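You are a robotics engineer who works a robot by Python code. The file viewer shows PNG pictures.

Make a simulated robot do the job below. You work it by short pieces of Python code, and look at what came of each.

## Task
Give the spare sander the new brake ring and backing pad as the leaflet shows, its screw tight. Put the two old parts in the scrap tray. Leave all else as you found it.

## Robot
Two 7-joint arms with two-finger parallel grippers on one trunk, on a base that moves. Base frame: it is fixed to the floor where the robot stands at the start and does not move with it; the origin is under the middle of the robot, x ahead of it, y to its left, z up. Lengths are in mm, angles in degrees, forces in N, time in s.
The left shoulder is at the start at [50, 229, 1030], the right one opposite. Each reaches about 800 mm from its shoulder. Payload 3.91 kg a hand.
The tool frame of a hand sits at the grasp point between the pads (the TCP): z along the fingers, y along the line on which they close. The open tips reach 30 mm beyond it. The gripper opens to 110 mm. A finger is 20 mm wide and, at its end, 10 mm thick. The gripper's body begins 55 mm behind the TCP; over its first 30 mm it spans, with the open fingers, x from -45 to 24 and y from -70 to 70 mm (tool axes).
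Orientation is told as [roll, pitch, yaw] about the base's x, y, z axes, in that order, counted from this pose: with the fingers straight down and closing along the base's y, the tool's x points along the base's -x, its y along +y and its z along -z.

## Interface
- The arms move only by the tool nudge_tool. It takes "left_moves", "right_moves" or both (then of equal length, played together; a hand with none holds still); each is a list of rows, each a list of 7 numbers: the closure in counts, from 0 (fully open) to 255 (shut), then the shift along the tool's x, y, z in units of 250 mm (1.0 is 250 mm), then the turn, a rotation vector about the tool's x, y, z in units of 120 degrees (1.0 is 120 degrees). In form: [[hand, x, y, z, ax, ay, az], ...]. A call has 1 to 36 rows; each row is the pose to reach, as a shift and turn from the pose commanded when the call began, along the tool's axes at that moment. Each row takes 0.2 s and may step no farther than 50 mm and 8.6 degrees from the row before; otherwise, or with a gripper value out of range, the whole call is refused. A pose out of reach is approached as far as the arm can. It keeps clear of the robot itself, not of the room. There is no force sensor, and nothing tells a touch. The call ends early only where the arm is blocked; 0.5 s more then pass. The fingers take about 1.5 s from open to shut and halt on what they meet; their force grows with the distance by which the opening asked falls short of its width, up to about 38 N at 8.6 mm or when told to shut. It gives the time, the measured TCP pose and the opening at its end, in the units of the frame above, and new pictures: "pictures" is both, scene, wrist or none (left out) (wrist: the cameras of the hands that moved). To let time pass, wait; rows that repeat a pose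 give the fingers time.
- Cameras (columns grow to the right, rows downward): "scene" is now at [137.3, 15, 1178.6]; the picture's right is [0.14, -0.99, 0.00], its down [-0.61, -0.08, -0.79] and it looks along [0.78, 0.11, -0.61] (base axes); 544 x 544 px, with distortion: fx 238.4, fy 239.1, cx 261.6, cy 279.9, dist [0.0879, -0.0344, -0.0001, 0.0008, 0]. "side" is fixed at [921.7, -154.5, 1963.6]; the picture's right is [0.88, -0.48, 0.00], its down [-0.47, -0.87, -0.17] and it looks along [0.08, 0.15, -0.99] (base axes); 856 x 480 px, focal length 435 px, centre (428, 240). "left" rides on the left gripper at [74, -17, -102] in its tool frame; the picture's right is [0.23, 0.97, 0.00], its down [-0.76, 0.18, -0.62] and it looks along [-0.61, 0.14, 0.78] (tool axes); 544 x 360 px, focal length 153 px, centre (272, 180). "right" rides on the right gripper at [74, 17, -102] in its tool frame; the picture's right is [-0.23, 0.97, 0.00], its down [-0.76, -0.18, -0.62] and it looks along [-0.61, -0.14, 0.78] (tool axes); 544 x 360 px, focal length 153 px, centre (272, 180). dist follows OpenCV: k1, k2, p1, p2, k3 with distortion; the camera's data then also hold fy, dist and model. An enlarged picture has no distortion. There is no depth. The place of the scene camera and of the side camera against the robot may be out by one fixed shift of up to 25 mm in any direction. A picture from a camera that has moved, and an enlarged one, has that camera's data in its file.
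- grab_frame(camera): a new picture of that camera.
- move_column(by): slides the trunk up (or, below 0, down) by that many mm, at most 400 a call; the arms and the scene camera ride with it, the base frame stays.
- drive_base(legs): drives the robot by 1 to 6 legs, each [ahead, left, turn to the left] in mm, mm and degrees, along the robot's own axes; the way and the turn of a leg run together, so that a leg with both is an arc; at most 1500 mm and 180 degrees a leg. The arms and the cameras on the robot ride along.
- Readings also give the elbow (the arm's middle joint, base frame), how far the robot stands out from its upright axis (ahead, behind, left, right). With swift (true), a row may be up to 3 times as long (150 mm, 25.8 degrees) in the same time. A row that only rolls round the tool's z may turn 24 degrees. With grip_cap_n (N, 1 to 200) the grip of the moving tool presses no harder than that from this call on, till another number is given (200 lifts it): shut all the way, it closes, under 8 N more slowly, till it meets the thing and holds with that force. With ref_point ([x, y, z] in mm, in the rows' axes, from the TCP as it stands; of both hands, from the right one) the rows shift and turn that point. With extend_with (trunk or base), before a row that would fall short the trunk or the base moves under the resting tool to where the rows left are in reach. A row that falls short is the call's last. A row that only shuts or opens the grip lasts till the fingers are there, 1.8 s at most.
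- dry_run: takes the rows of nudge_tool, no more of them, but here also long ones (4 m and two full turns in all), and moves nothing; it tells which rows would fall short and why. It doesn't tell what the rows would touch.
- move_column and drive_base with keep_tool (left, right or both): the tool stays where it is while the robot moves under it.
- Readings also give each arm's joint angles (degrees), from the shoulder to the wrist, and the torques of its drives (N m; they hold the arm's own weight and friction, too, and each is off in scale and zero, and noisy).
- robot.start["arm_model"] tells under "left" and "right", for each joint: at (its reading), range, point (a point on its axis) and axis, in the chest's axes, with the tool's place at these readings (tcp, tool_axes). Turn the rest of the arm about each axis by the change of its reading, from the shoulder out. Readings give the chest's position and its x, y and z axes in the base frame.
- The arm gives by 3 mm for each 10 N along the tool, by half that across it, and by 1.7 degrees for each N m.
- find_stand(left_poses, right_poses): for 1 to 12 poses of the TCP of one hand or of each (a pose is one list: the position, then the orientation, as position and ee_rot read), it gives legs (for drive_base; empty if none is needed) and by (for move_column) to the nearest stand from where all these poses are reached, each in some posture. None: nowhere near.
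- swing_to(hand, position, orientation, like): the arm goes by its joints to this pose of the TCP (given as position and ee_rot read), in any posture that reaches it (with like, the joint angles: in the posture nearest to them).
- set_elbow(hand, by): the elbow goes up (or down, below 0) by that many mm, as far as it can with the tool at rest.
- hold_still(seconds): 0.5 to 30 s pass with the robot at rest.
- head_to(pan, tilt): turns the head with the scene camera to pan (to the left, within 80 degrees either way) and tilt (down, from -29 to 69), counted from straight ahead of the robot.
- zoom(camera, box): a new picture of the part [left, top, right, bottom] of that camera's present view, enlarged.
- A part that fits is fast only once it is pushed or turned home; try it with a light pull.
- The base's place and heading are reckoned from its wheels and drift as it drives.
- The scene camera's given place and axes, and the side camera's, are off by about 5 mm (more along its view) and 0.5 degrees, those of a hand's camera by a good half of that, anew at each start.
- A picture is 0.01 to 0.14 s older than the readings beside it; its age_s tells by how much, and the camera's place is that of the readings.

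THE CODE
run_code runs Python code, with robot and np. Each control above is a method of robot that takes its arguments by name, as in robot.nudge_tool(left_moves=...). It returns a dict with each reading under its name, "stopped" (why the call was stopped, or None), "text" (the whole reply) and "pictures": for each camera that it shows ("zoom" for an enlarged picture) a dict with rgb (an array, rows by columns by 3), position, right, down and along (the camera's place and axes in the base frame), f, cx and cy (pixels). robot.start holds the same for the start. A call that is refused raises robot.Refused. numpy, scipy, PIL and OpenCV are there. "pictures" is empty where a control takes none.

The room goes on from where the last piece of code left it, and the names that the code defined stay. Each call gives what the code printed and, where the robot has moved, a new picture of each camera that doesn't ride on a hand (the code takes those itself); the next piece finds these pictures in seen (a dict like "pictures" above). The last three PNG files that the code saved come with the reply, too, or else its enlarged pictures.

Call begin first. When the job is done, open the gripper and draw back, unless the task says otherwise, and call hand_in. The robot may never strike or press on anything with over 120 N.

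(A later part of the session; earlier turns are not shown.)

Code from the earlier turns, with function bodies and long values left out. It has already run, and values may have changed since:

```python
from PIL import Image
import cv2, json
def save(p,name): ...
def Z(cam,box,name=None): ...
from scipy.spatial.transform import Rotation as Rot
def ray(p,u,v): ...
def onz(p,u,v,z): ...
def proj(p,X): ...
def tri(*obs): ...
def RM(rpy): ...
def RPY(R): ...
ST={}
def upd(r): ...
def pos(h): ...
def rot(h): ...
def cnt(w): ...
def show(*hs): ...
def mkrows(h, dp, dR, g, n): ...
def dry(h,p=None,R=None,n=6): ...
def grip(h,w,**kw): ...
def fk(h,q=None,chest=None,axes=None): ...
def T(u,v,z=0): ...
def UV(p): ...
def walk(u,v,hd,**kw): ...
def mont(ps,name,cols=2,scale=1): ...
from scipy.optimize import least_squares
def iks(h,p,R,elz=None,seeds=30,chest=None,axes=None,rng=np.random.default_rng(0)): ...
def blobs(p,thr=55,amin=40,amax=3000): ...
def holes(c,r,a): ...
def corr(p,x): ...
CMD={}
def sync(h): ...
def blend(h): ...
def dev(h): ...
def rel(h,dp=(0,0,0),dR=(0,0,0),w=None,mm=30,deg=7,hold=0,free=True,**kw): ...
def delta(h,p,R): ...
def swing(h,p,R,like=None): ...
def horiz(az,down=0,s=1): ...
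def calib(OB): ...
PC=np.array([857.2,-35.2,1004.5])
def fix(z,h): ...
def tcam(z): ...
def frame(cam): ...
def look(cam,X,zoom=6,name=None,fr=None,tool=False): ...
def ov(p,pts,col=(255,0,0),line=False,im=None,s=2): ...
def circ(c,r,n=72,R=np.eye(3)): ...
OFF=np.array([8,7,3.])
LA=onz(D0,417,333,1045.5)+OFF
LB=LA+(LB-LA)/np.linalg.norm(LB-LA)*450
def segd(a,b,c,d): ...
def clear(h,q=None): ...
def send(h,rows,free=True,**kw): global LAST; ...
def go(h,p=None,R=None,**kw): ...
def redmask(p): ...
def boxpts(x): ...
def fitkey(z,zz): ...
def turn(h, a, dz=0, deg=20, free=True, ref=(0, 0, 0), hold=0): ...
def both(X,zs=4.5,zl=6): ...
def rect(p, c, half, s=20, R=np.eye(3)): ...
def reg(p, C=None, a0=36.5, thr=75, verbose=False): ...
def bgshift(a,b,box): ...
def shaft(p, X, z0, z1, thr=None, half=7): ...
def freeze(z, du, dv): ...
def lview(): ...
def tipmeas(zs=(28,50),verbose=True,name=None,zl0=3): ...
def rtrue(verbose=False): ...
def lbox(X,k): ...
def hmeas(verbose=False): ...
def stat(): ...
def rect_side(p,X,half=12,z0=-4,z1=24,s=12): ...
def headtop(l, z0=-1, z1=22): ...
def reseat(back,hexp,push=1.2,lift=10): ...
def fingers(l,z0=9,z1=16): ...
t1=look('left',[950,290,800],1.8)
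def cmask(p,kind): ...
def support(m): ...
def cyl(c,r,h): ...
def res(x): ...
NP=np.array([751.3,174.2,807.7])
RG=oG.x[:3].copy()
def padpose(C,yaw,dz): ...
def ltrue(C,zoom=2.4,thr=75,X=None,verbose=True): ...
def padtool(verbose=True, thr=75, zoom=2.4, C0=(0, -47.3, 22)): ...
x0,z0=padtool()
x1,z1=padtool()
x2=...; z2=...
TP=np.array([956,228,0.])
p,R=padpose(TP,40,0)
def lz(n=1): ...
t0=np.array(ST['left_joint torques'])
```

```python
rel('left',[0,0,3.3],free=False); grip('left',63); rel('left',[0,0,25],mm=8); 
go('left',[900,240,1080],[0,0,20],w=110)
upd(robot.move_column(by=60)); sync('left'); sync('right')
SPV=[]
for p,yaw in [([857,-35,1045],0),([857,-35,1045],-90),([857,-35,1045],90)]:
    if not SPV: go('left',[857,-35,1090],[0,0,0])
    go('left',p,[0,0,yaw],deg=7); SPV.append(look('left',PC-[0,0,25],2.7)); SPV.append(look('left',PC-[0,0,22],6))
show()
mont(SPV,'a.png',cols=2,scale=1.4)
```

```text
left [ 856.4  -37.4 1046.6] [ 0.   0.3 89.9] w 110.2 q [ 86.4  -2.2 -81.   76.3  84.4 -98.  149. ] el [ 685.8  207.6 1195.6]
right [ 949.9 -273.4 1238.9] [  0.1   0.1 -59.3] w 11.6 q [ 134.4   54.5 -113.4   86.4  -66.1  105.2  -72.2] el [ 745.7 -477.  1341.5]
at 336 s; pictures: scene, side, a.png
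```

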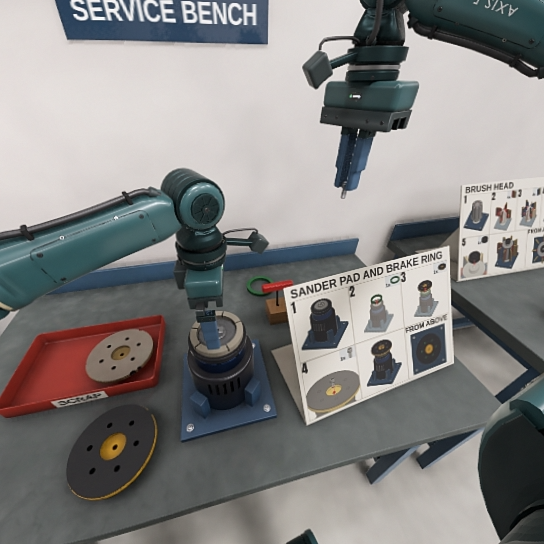

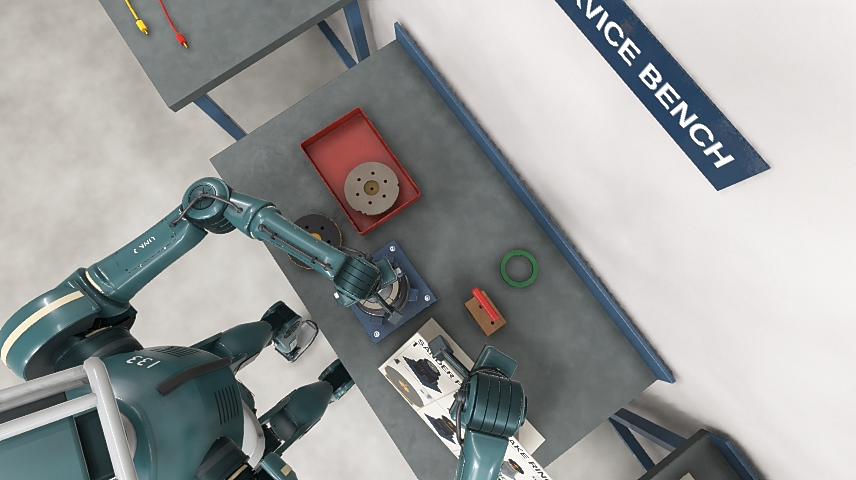

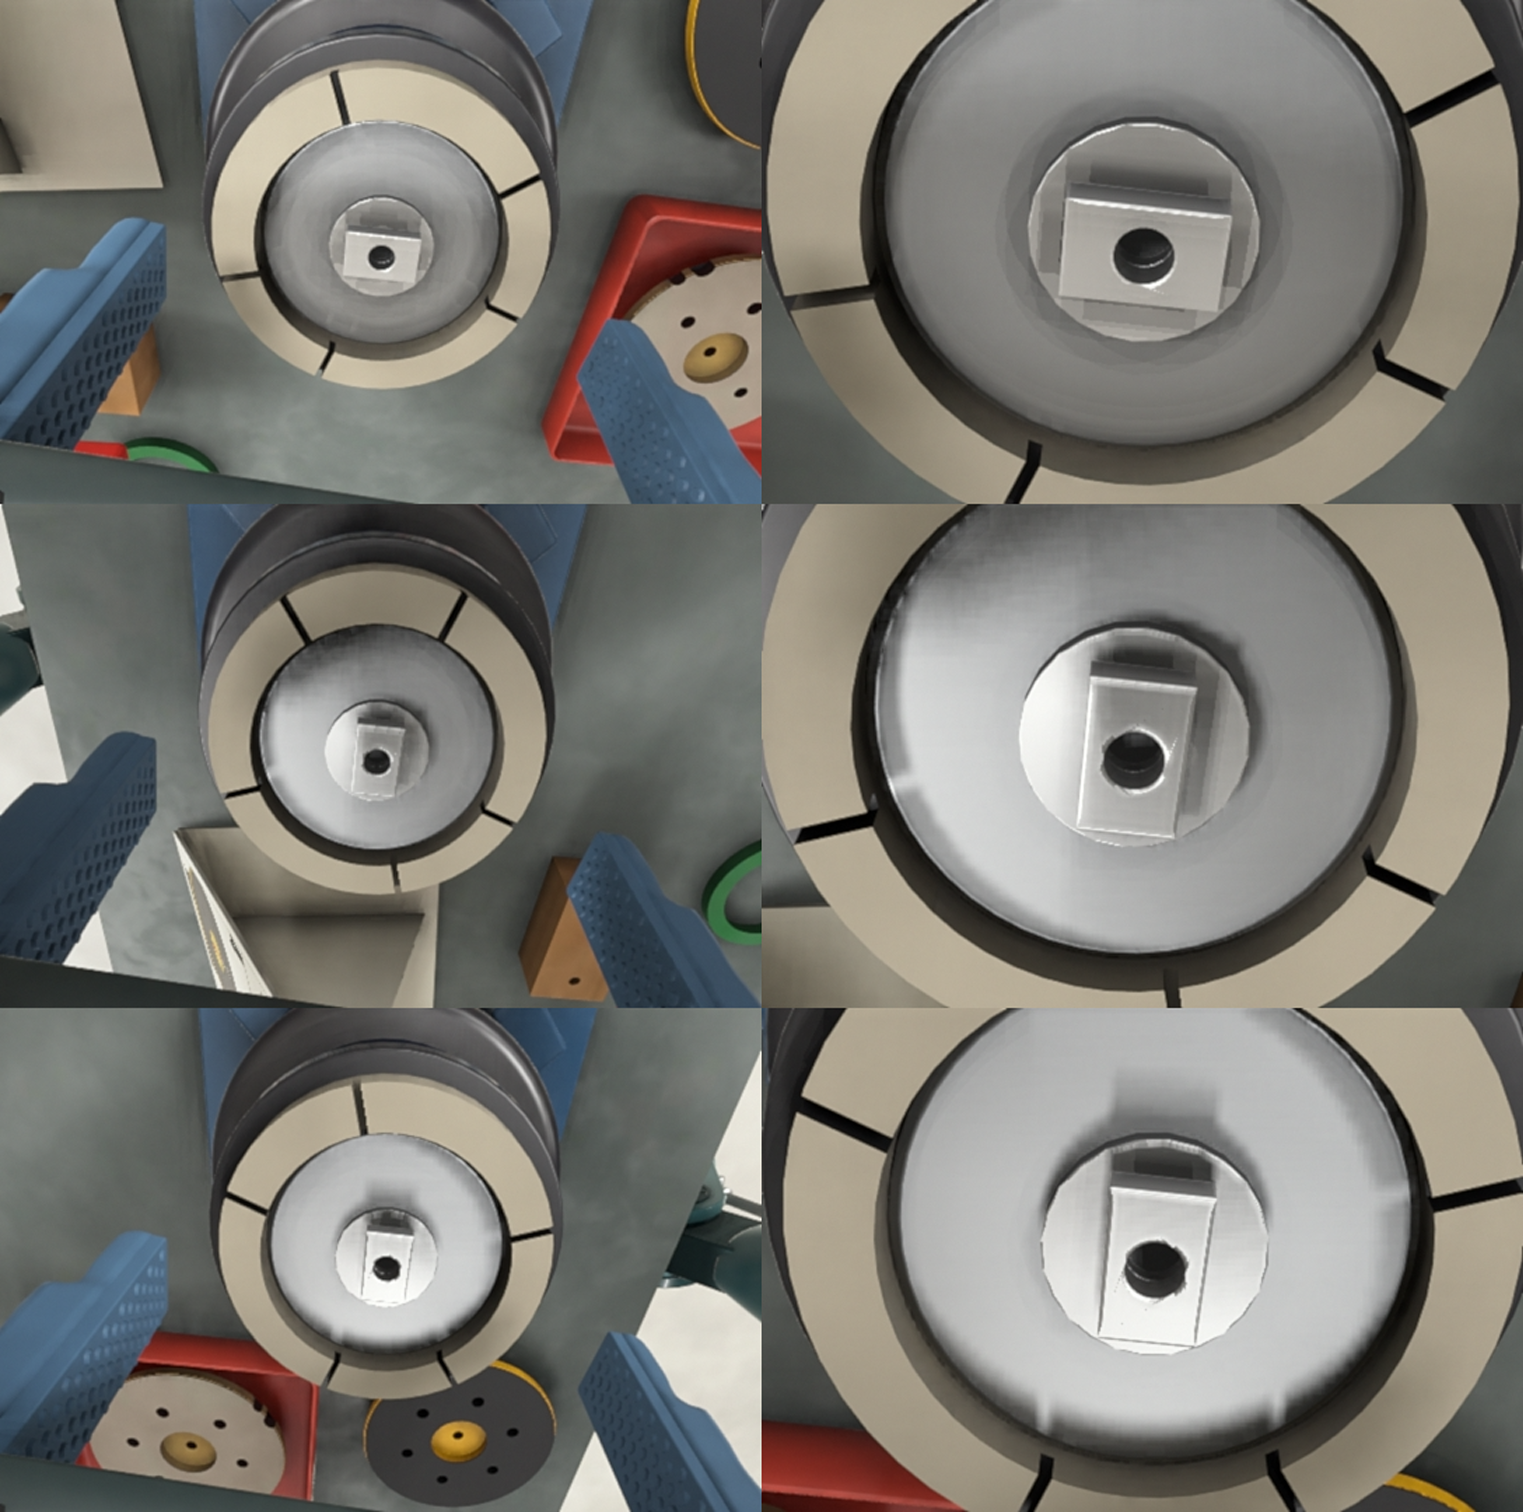

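```python
def mp(u,v): return ((u%761.6+0.5)/1.4-0.5,(v%504+0.5)/1.4-0.5)
V=[SPV[1],SPV[3],SPV[5]]
BH,e=tri((V[0],*mp(1143,256)),(V[1],*mp(1133,760)),(V[2],*mp(1156,1268))); print('hole',BH,e)
for p,cs in zip(V,[[(1066,197),(1230,215),(1218,311),(1061,297)],[(1090,679),(1196,686),(1175,838),(1078,829)],[(1112,1188),(1215,1197),(1195,1346),(1099,1337)]]):
    W=np.array([onz(p,*mp(*c),BH[2]) for c in cs]); E=np.roll(W,-1,0)-W; print(W.mean(0),np.linalg.norm(E,axis=1),np.degrees(np.arctan2(E[:,1],E[:,0]))%90)
ims=[]
for p,hh in zip((SPV[0],SPV[2]),(mp(1143,256),mp(1133,760))):
    q=dict(p); p6=SPV[1] if p is SPV[0] else SPV[3]; q['position']=p['position']+(BH-onz(p6,*hh,BH[2])); im=None
    for r_,dz,col in [(16,-6,(255,0,0)),(37,-9,(0,255,0)),(50.5,-1,(0,255,255)),(38.5,-1,(0,255,255)),(56,-13,(255,0,255))]:
        im=ov(q,circ(BH+[0,0,dz],r_),col,True,im,s=3)
    ims.append(im[:900,380:1300])
mont(ims,'a.png')
```

```text
hole [855.9 -35.3 984.2] [0.6, 0.4, 0.5]
[856.5 -35.2 984.2] [21.7 14.1 21.8 14.4] [6.7 8.5 7.6 8.1]
[856.  -35.  984.2] [13.7 21.9 13.6 21.4] [9.1 7.  7.  7.3]
[855.5 -35.3 984.2] [13.5 21.9 13.6 21.7] [7.8 7.1 6.9 6.9]
at 336 s; pictures: a.png
```

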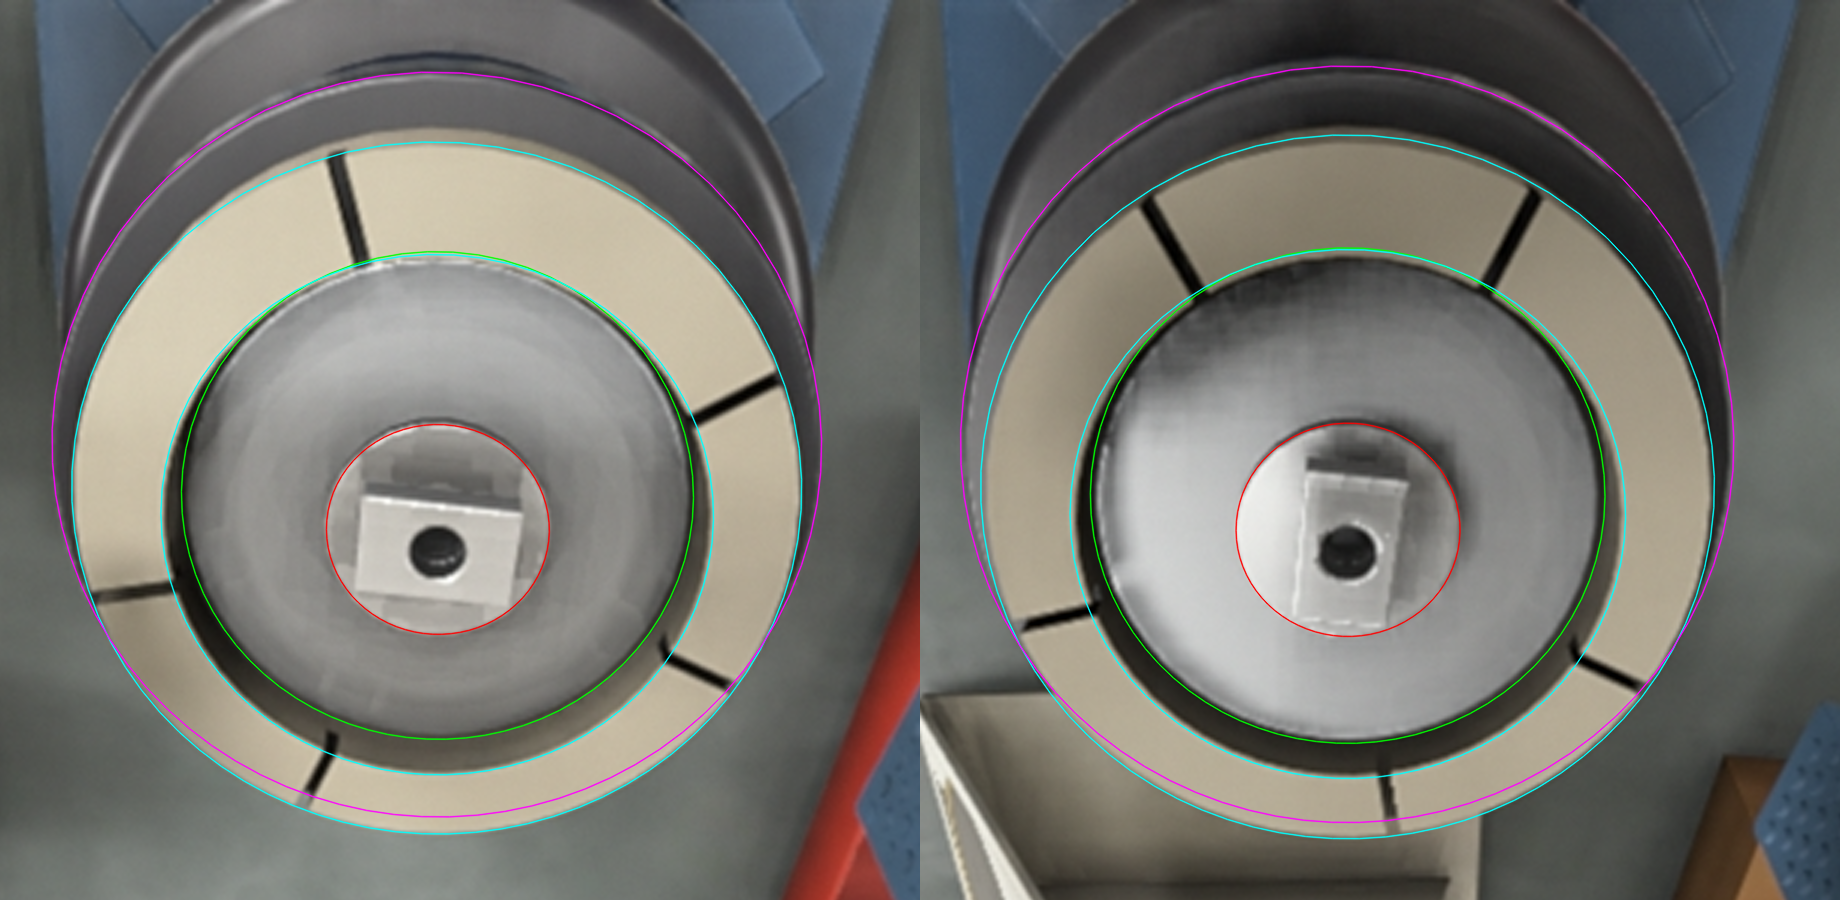

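```python
SPc=BH.copy()
go('left',[BH[0],BH[1],1030],[0,0,10]); z0=look('left',[0,0,40],2.2,tool=True)
go('left',[BH[0],BH[1],1004.5],[0,0,10],mm=4); print(dev('left')); z1=look('left',[0,0,25],2.2,tool=True)
im=ov(tcam(z1),circ([0,0,1004.5-983.2],50.3),line=True)
mont([im,look('scene',BH,4.5)],'a.png',cols=2)
```

```text
(array([ 0.7,  1.5, -1.4]), array([-0.1, -0.1,  0.1]))
at 341 s; pictures: scene, side
```

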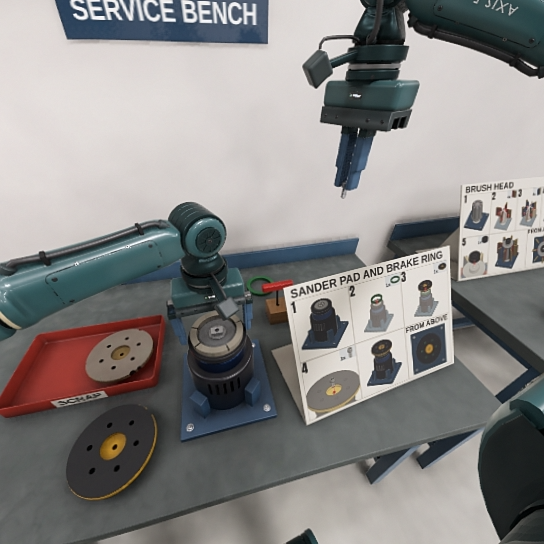

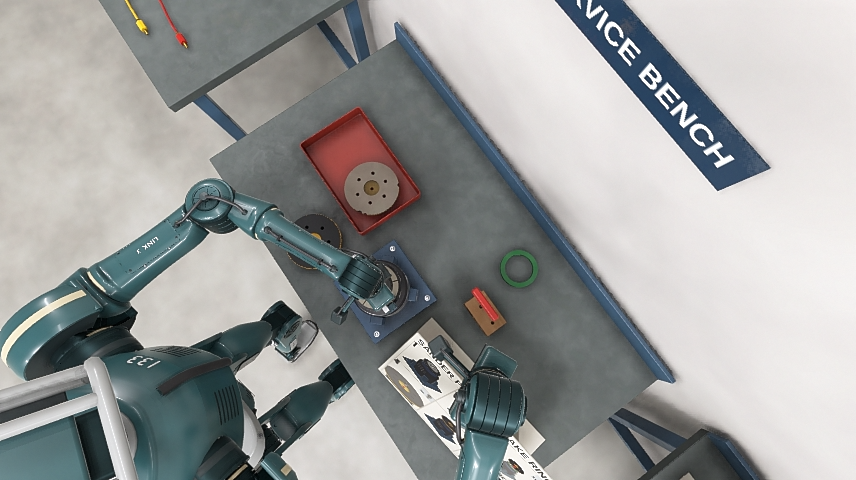

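```python
def mont(ps,name,cols=2,scale=1):
    ims=[np.asarray(p['rgb'] if isinstance(p,dict) else p).astype(np.uint8) for p in ps]
    rows=[ims[i:i+cols] for i in range(0,len(ims),cols)]
    Hs=[max(i.shape[0] for i in r) for r in rows]; W=max(sum(i.shape[1] for i in r) for r in rows)
    M=np.zeros((sum(Hs),W,3),np.uint8); y=0
    for r,H in zip(rows,Hs):
        x=0
        for i in r: M[y:y+i.shape[0],x:x+i.shape[1]]=i; x+=i.shape[1]
        y+=H
    scale=min(scale,1900/max(M.shape[:2]))
    if scale!=1: M=cv2.resize(M,None,fx=scale,fy=scale,interpolation=cv2.INTER_CUBIC)
    Image.fromarray(M).save(name)
mont([im,look('scene',BH,4.5)],'a.png',cols=2)
```

```text
at 341 s; pictures: a.png
```

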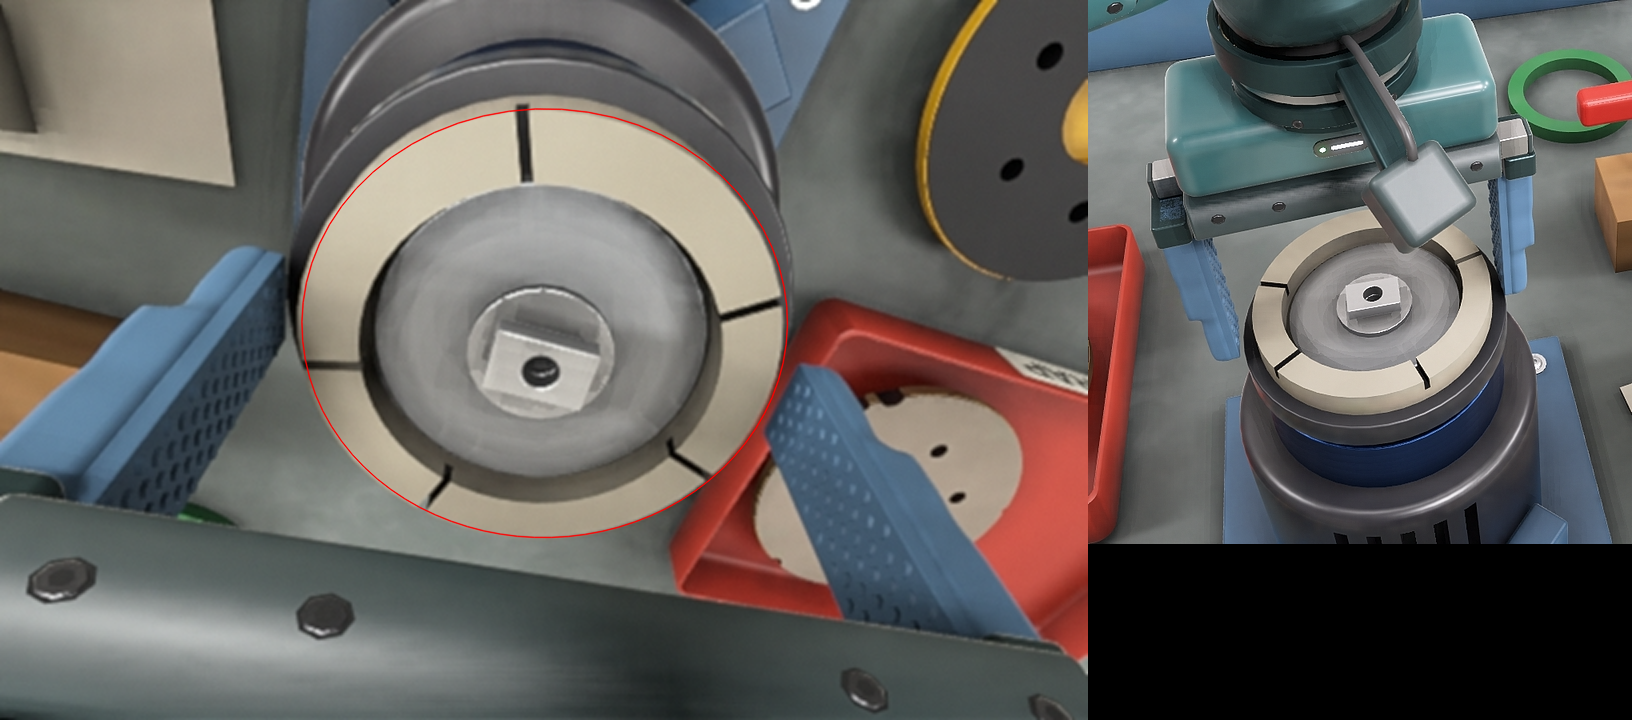

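```python
print(grip('left',0,grip_cap_n=18)); RPICK=(CMD['left'][0].copy(),CMD['left'][1].copy())
for d in (4,8,20):
    rel('left',[0,0,d],mm=3,free=False); print(dev('left'),ST['left_gripper_width'])
s=look('scene',BH,4.5); z=look('left',[0,0,25],2.2,tool=True)
rel('left',[0,0,40]); go('left',[780,220,1070],[0,0,-10]); go('left',T(-190,290,1060),[0,0,-83]); show('left')
f=look('left',T(-260,60,782),1.5)
im=ov(f,[T(-190,v,782) for v in (-300,400)],line=True)
for u in(-240,-290,-340): im=ov(f,[T(u,v,782) for v in (-300,300)],(0,255,0),True,im)
mont([s,z],'a.png'); Image.fromarray(im).save('b.png')
```

```text
99.1
(array([ 0.5,  1.2, -1.4]), array([ 0. , -0.1,  0.1])) 99.0
(array([-0.6,  1.4, -0.3]), array([-0.1, -0.1, -0. ])) 99.0
(array([ 0.5, -0. ,  0. ]), array([-0.1, -0.1,  0.1])) 99.0
left [ 623.7  223.8 1061.3] [  0.1   0.1 -82.9] w 99.0 q [ 83.2  66.4 -72.8 137.7  96.2 -99.4 -30.3] el [ 428.3  445.5 1198.1]
at 351 s; pictures: scene, side, a.png, b.png
```

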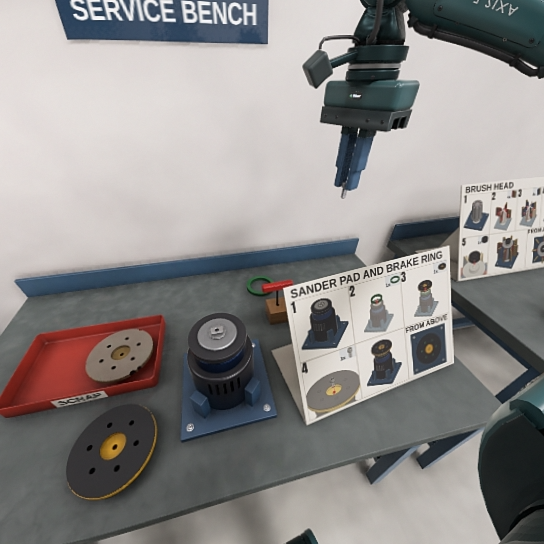

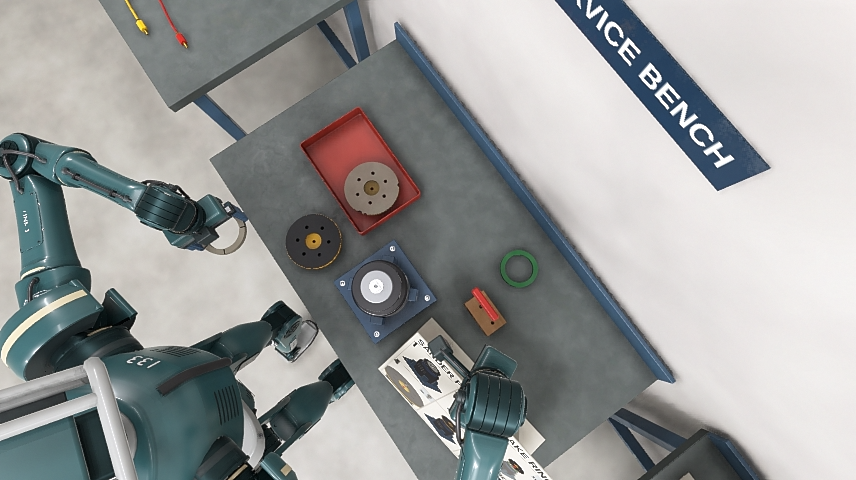

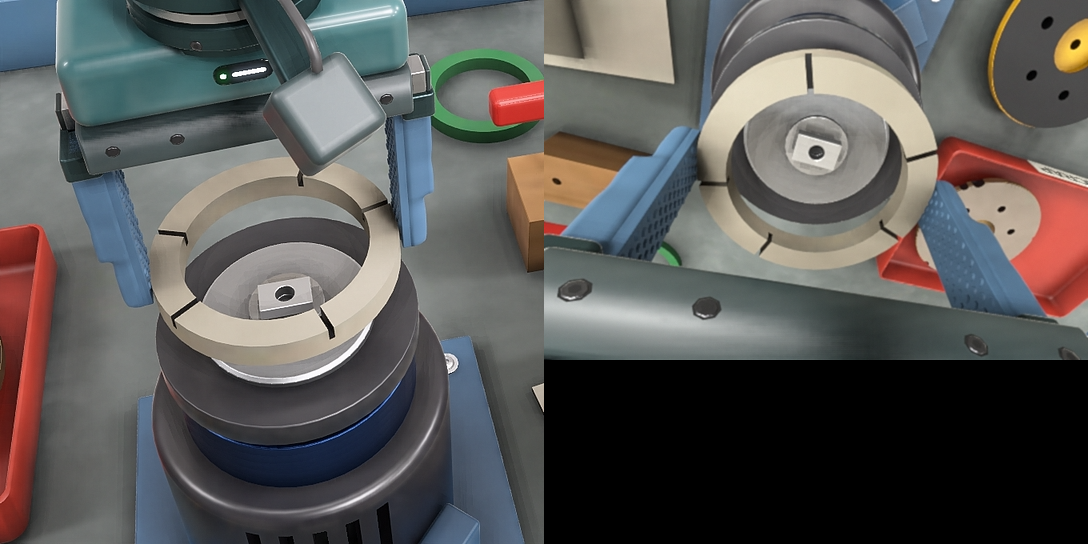

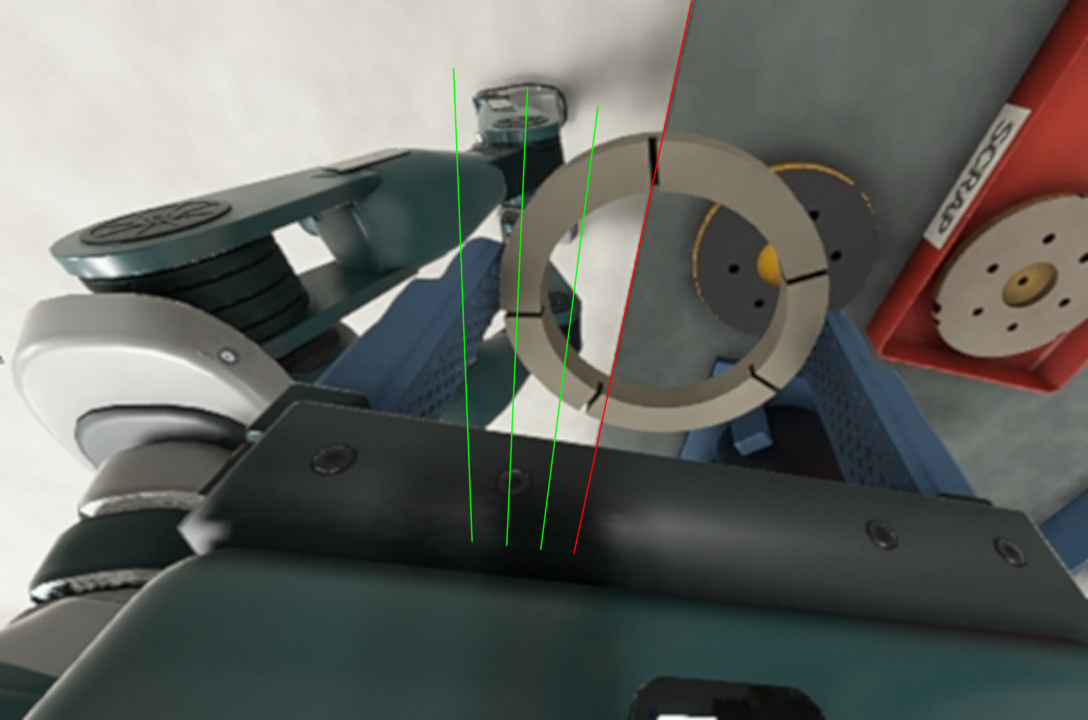

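```python
x_,y_,h_=ST['robot x, y, heading']; Rb=Rot.from_euler('z',h_,degrees=True).as_matrix()
def inrob(p,u,v,yy):
    o,d=ray(p,u,v); o=Rb.T@(o-[x_,y_,0]); d=Rb.T@d; return o+d*(yy-o[1])/d[1]
for n,uv in dict(hip=(150,222),thighfront=(300,232),t2=(410,185),knee=(520,125),kneefront=(565,150),pelvisfront=(290,385)).items():
    print(n,[inrob(f,uv[0]/2,uv[1]/2,yy) for yy in (130,190)])
print(ST['chest position'])
s=look('side',[500,-20,700],3,'a.png')
```

```text
hip [array([-191.7,  130. ,  713.8]), array([-21.5, 190. , 868.3])]
thighfront [array([-36.3, 130. , 732.2]), array([ 80.4, 190. , 880.3])]
t2 [array([  4.1, 130. , 580.3]), array([106.8, 190. , 780.8])]
knee [array([ 49.7, 130. , 207.7]), array([136.8, 190. , 536.5])]
kneefront [array([161.4, 130. , 389.8]), array([210. , 190. , 655.8])]
pelvisfront [array([ 93.3, 130. , 957.5]), array([ 165.4,  190. , 1028. ])]
[410.1, -94.0, 1211.1]
at 351 s; pictures: a.png
```

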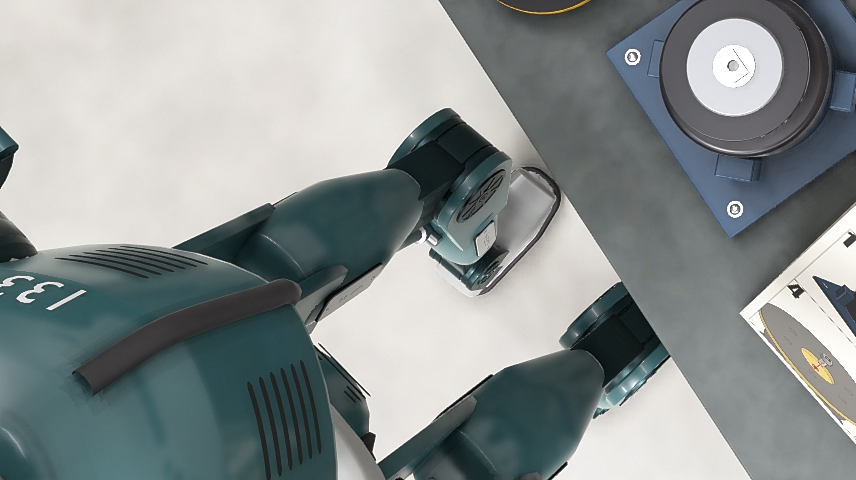

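```python
def rob(p): 
    x_,y_,h_=ST['robot x, y, heading']; return Rot.from_euler('z',h_,degrees=True).apply(p)+[x_,y_,0]
go('left',rob([270,430,1110]),[0,0,10]); show()
sd0=look('side',BH-OFF,6)
r=walk(-450,-140,12); r=walk(-450,-140,-25); r=walk(-405,-140,-25); sync('left'); sync('right'); show()
upd(robot.head_to(pan=25,tilt=42))
```

```text
left [ 525.6  401.3 1109.1] [0.2 0.  9.9] w 99.0 q [  83.1  103.5  -64.7  126.3  102.5 -104.    15.8] el [ 231.5  410.8 1222.2]
right [ 949.9 -273.3 1239.1] [  0.1   0.2 -59.3] w 11.6 q [ 134.7   54.2 -113.3   85.8  -65.9  105.6  -72.3] el [ 747.6 -477.4 1338.7]
walk [416.7, -237.6, 18.8] dt 1.6999999999999886
at [-452.7 -142.2    0. ] 11.9 dt 1.6999999999999886
walk [421.4, -238.3, 18.7] dt 0.9000000000000341
at [-445.2 -142.2    0. ] -25.799999999999997 dt 2.900000000000034
STOPPED: stopped in leg 1: the robot was blocked (the scanner: something stands in the base's way); the commanded pose is now the measured one
walk [442.2, -237.1, -19.0] dt 2.6999999999999886
at [-427.3 -144.8    0. ] -25.9 dt 2.6999999999999886
left [ 836.3   86.1 1108.8] [  0.1   0.2 -28. ] w 99.0 q [  83.1  103.5  -64.7  126.2  102.5 -104.    15.7] el [ 613.9  271.  1220.5]
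right [ 759.7 -706.2 1239.7] [  0.1   0.  -97.1] w 11.6 q [ 134.6   54.2 -113.3   85.8  -65.9  105.6  -72.3] el [ 472.2 -740.6 1339.2]
at 363 s; pictures: scene, side, 649_zoom.png
```

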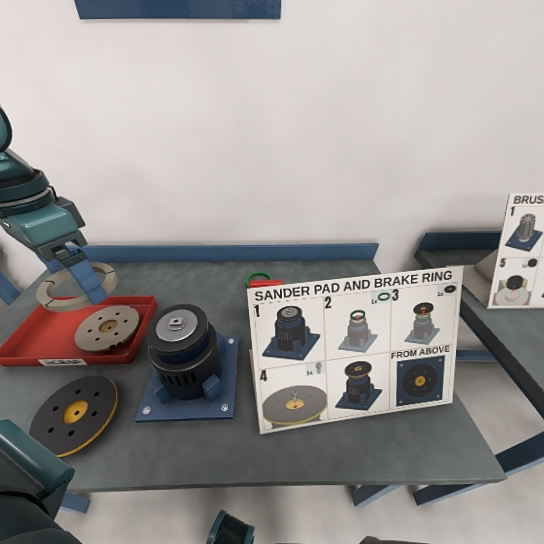

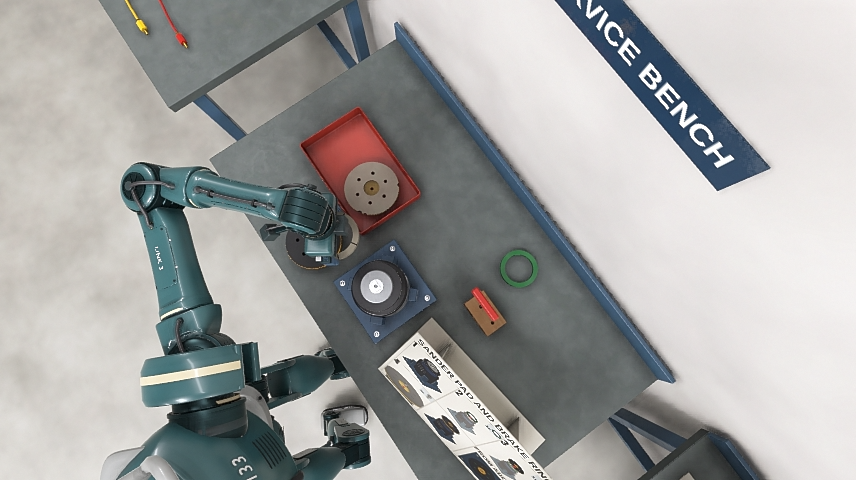

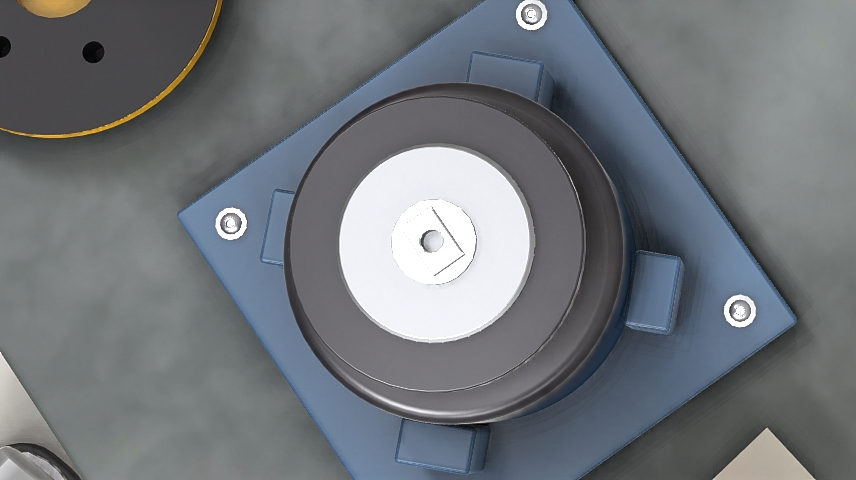

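```python
go('left',[900,330,1100],[0,0,-28]); 
go('right',rob([330,-380,1290]),None)
upd(robot.move_column(by=-60)); sync('left'); sync('right'); print(ST['chest position'])
go('left',[932,374,960],[0,0,-84]); show('left')
z=look('left',[945,300,800],1.7)
q=reg(z,np.array([956,228,811.]),verbose=True)
im=ov(z,[[870.2,126.4,817],[837.6,433.3,817],[1027.6,456,817],[1059,143,817],[870.2,126.4,817]],line=True); im=ov(z,circ([932,374,797],50),(0,255,0),True,im)
Image.fromarray(im).save('a.png')
```

```text
[442.6, -234.0, 1150.2]
left [929.5 374.6 960.9] [  0.    0.  -84.2] w 99.0 q [  74.8   96.9  -77.8   59.9   93.   -88.4 -101.9] el [ 649.4  263.6 1156.6]
Traceback (most recent call last):
  File "code64", line 7, in <module>
    q=reg(z,np.array([956,228,811.]),verbose=True)
  File "code34", line 15, in reg
    k=np.abs(np.linalg.norm(W[:,:2]-c,axis=1)-42)<4
                            ~^^^^^^
IndexError: too many indices for array: array is 1-dimensional, but 2 were indexed
at 370 s; pictures: scene, side, 661_zoom.png
```

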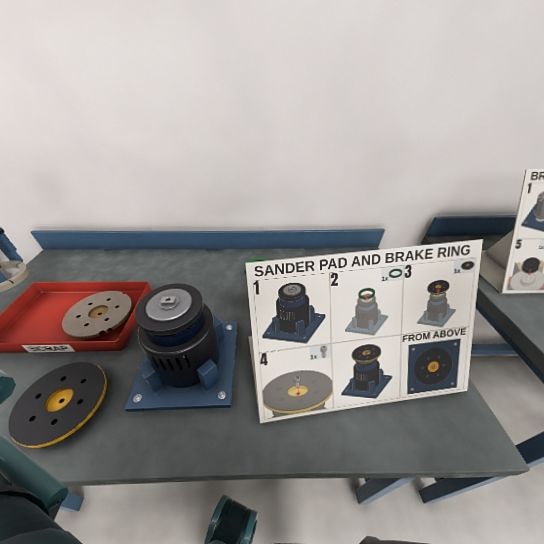

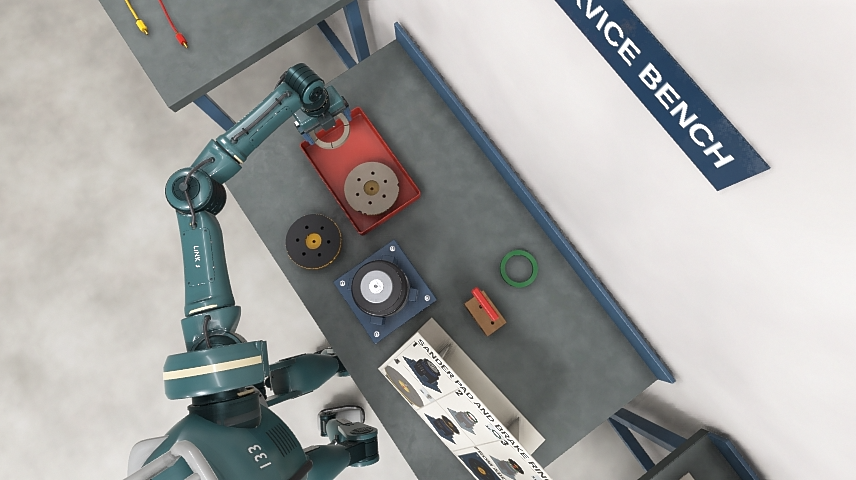

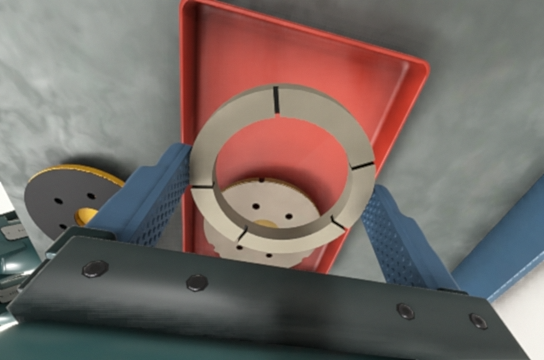

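```python
im=ov(z,[[870.2,126.4,817],[837.6,433.3,817],[1027.6,456,817],[1059,143,817],[870.2,126.4,817]],(0,255,255),line=True); im=ov(z,circ([932,374,797],50),(0,255,0),True,im); im=ov(z,circ([956,228,811],75),(0,0,255),True,im); im=ov(z,circ(NP,75),(0,0,255),True,im)
Image.fromarray(im).save('a.png')
print(onz(z,179,-2,817),onz(z,432,62,817)); print([onz(z,*uv,811) for uv in [(256,206),(289,216),(243,246),(269,255)]])
```

```text
[833.8 429.2 817. ] [1032.4  456.   817. ]
[array([936. , 266.6, 811. ]), array([978.1, 265.2, 811. ]), array([937.2, 197.7, 811. ]), array([975.3, 192.5, 811. ])]
at 370 s; pictures: a.png
```

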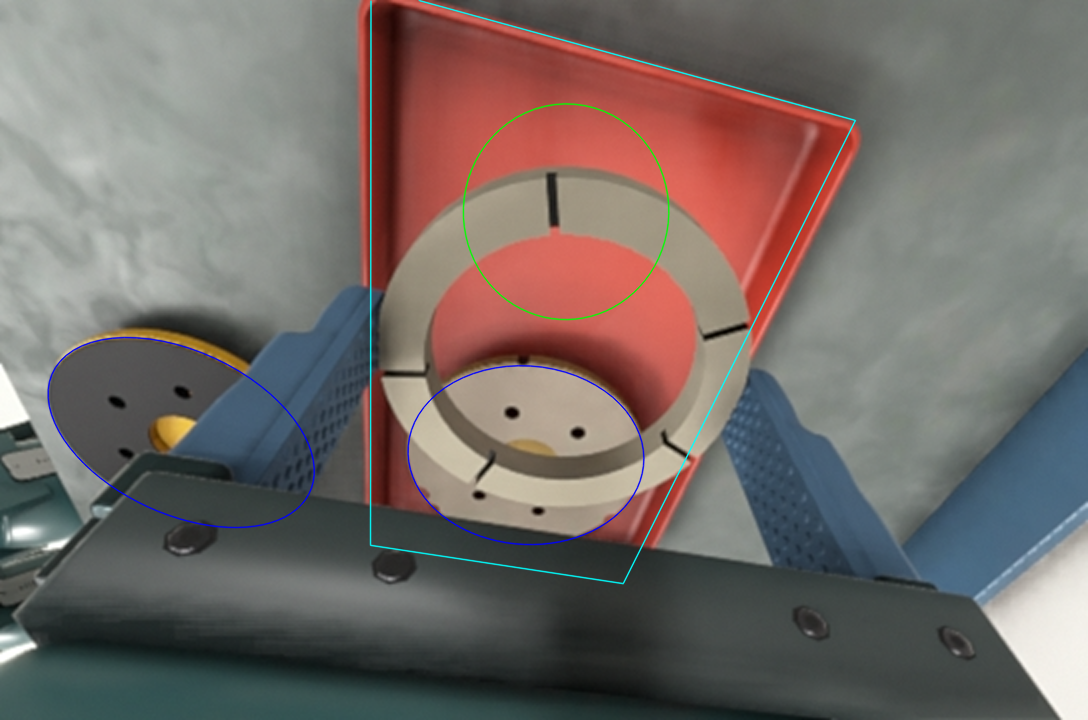

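```python
dry('left',[933,371,817],[0,0,-84])
go('left',[933,371,860],[0,0,-84]); go('left',[933,371,824],[0,0,-84],mm=6); t0=np.array(ST['left_joint torques']); show('left')
for i in range(4):
    rel('left',[0,0,-2],free=False); dt=np.array(ST['left_joint torques'])-t0; print(CMD['left'][0][2].round(1),dev('left'),dt)
    if np.abs(dt[:4]).max()>1.6 or CMD['left'][0][2]<818.5: break
a=look('left',[0,0,25],2,tool=True)
grip('left',110); rel('left',[0,0,50],mm=10); b=look('left',[933,330,790],1.8); mont([a,b],'a.png',scale=1.5)
```

```text
every row is in reach
left [932.2 369.8 822.4] [  0.   -0.1 -84. ] w 99.0 q [  61.4   89.2  -93.7   53.4  110.4  -64.3 -105.4] el [ 684.6  252.3 1135.3]
821.6 (array([ 0. , -2.2, -0.5]), array([-0.1, -0. , -0. ])) [-0.8 -0.4 -0.4 -0.3  0.1  0.2 -0. ]
819.6 (array([ 0.6, -1.4, -0.8]), array([-0.1, -0. , -0. ])) [-0.5 -0.1 -0.4 -0.1  0.   0.1  0. ]
817.6 (array([ 0. ,  0.3, -0.1]), array([-0.1, -0. , -0. ])) [-0.8 -0.2 -0.6 -0.3 -0.   0.1  0. ]
at 377 s; pictures: scene, side, a.png
```

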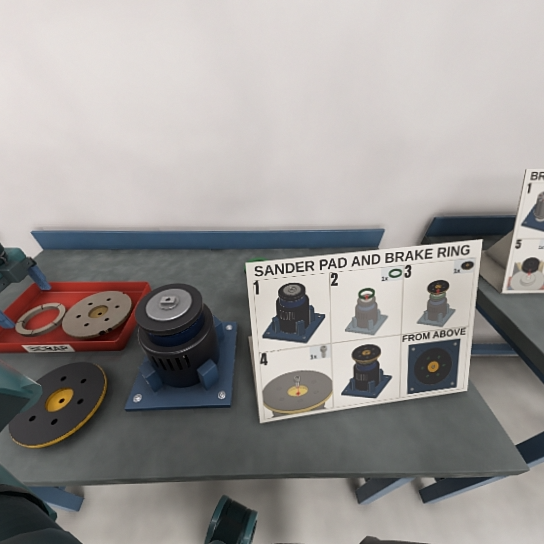

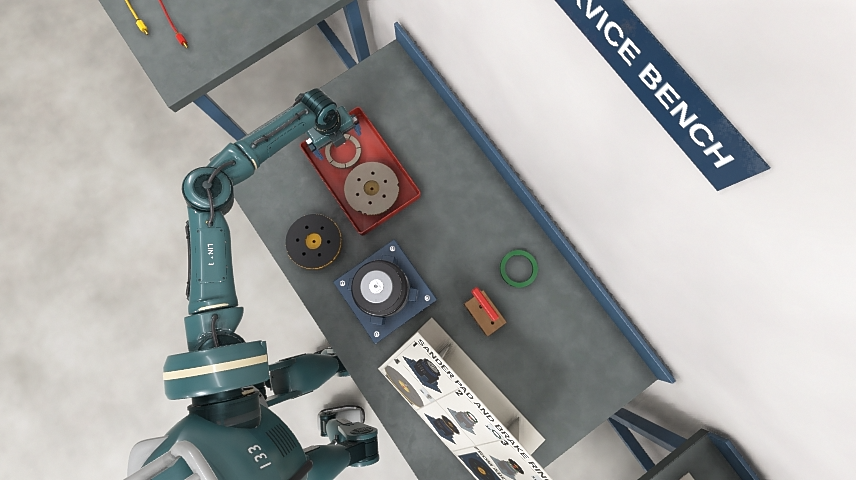

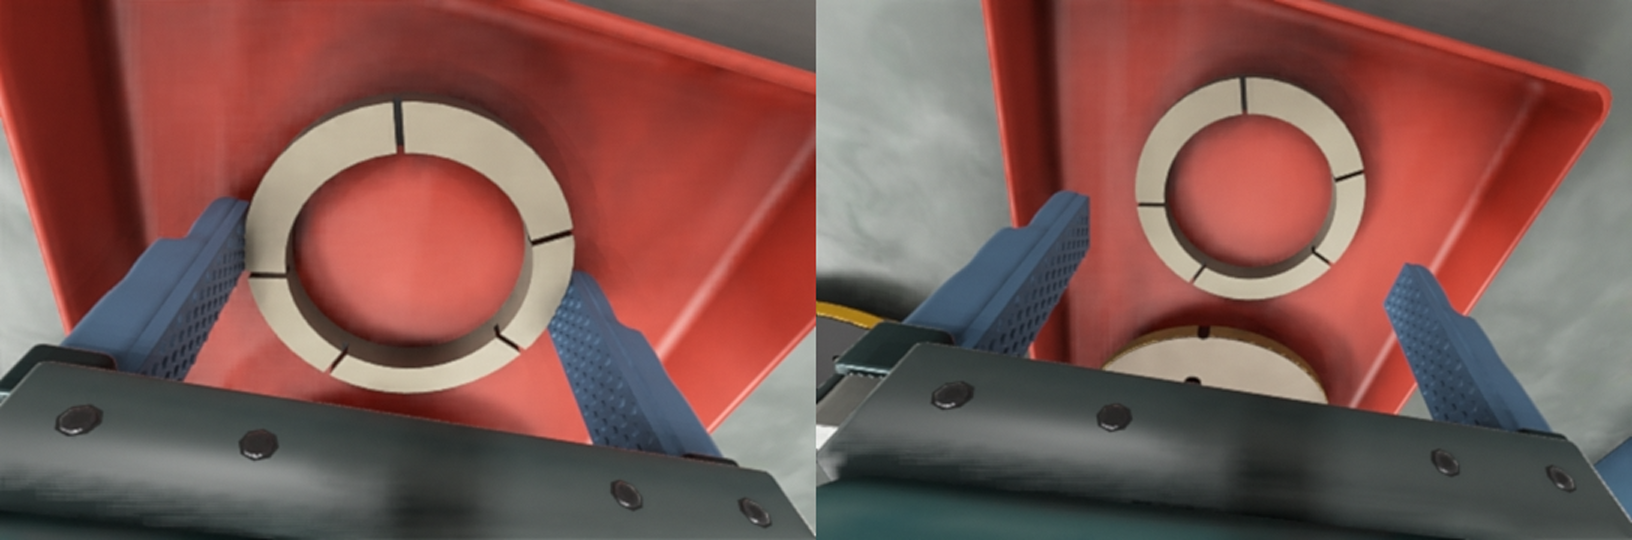

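```python
go('left',[900,330,1000],[0,0,-60]); go('left',rob([210,470,1130]),[0,0,-20]); show('left')
r=walk(-455,-70,-25); r=walk(-455,-70,-55); sync('left'); sync('right'); show(); print(ST['stands out'])
upd(robot.head_to(pan=50,tilt=42))
```

```text
left [ 792.9  136.7 1129.4] [  0.1   0.1 -19.8] w 110.1 q [  56.7  125.4  -36.2  121.6  119.5 -100.5    7.2] el [ 520.5  255.2 1252.7]
walk [405.0, -164.6, -19.1] dt 1.3999999999999773
at [-455.5  -68.4    0. ] -26.0 dt 1.3999999999999773
walk [408.1, -160.2, -18.9] dt 0.8000000000000114
at [-453.5  -64.     0. ] -53.5 dt 2.6999999999999886
left [ 890.2    4.8 1128.9] [  0.1   0.  -47.6] w 110.1 q [  56.8  125.4  -36.5  121.5  119.4 -100.4    6.9] el [ 704.2  234.9 1253.7]
right [ 355.5 -664.5 1230. ] [   0.     0.  -124.6] w 11.6 q [ 167.    66.  -132.   100.8  -57.6  115.2  -70.9] el [ 103.1 -573.7 1278.9]
[391.0, 295.0, 554.0, 575.0]
at 387 s; pictures: scene, side
```

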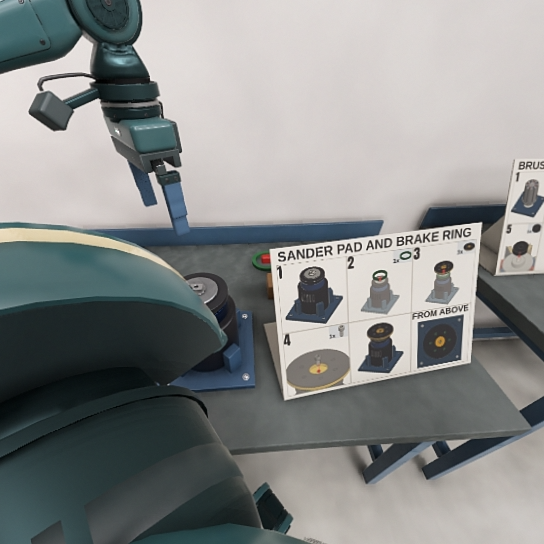

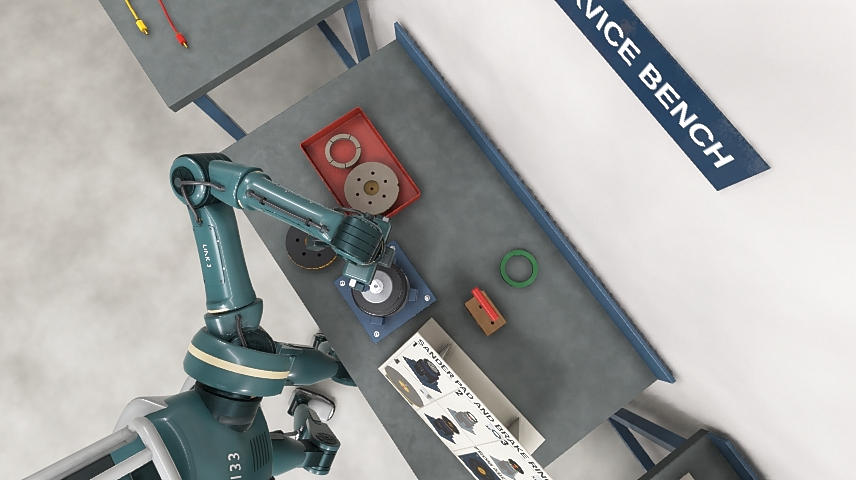

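```python
r=walk(-433,-64,-53.5); sync('left'); sync('right'); print(ST['chest position'])
def tilted(yaw,az,t):
    a=np.radians(az); ax=np.array([np.sin(a),-np.cos(a),0]); return Rot.from_rotvec(ax*np.radians(t)).as_matrix()@RM([0,0,yaw])
def clr2(h,q=None):
    P,_=fk(h,q); out={}
    for n,(c,d) in dict(leaf=(LA,LB),sander=(BH,BH-[0,0,200]),key=(np.array([1052,-145,905.]),np.array([1062,-238,905.]))).items():
        out[n]=[round(segd(P[i],P[j],c,d)) for i,j in((1,3),(3,5),(5,7))]
    return out
Rg=tilted(-55,-55,15); print(Rg[:,2],Rg[:,1])
pg=RG+[0,0,18]
for q in iks('left',pg,Rg,1150,seeds=16): print(q,fk('left',q)[0][3],clr2('left',q))
print()
for q in iks('left',np.array([980,20,1090.]),[0,0,-55],1220,seeds=16): print(q,fk('left',q)[0][3])
show('left')
```

```text
walk [429.0, -162.9, -46.9] dt 1.1000000000000227
at [-431.5  -69.6    0. ] -53.8 dt 1.1000000000000227
[426.8, -158.3, 1148.4]
[ 0.1 -0.2 -1. ] [0.8 0.6 0. ]
[ 75.2  60.2 -99.5  48.  106.6 -54.7 -25. ] [ 929.4   20.  1101.2] {'leaf': [190, 186, 292], 'sander': [134, 149, 329], 'key': [284, 144, 135]}
[ 81.4  15.3 112.4  48.   98.2  65.6 102.1] [ 899.  -180.4 1096.8] {'leaf': [49, 47, 292], 'sander': [168, 186, 329], 'key': [247, 127, 135]}
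[ 66.7  60.3 -82.5  48.   96.4 -59.  -23.9] [ 925.    24.9 1083. ] {'leaf': [190, 186, 292], 'sander': [122, 135, 329], 'key': [277, 141, 135]}
[  93.8   54.1 -142.4   48.   139.2  -44.5  -33.6] [ 937.3  -10.6 1144.9] {'leaf': [182, 178, 292], 'sander': [163, 180, 329], 'key': [298, 148, 135]}
[ 55.2  58.2 -58.3  48.   82.2 -65.4 -24. ] [ 917.3   25.8 1055.3] {'leaf': [187, 183, 292], 'sander': [101, 112, 329], 'key': [264, 136, 135]}
[ 93.6  24.1 142.   48.   63.3  50.9 104.9] [ 919.  -146.1 1150. ] {'leaf': [106, 104, 292], 'sander': [184, 205, 329], 'key': [279, 142, 135]}
[ 90.   20.5 132.   48.   75.9  55.7 102.7] [ 912.4 -161.7 1134.7] {'leaf': [88, 86, 292], 'sander': [181, 201, 329], 'key': [269, 138, 135]}
[ 72.1  13.3  93.4  48.  -61.6 -74.7 -74.7] [ 887.3 -181.5 1055.8] {'leaf': [11, 7, 292], 'sander': [149, 165, 329], 'key': [225, 113, 135]}
[  79.2   59.7 -107.7   48.   111.8  -52.7  -25.8] [ 931.3   16.3 1109.7] {'leaf': [189, 185, 292], 'sander': [140, 155, 329], 'key': [287, 145, 135]}
[  47.6   54.5  -39.    48.  -110.    71.   154.5] [ 909.7   20.1 1031.2] {'leaf': [182, 178, 292], 'sander': [80, 90, 329], 'key': [252, 129, 135]}

[ 52.2 118.6 -42.7 110.6 -69.4  95.7 172. ] [ 763.2  225.1 1243.3]
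[102.4   0.1  73.7 110.6  72.5 100.4  57.7] [ 849. -244. 1220.]
[ 102.4    0.1   73.7  110.6 -107.5 -100.4 -122.3] [ 849.  -243.9 1220. ]
[  59.7  115.1  -45.9  110.6  107.5 -100.4   -6.3] [ 771.4  228.1 1220. ]
left [ 911.     7.3 1129.4] [  0.1   0.  -47.6] w 110.1 q [  56.8  125.4  -36.5  121.5  119.4 -100.4    6.9] el [ 728.9  238.3 1253.6]
at 388 s; pictures: scene, side
```

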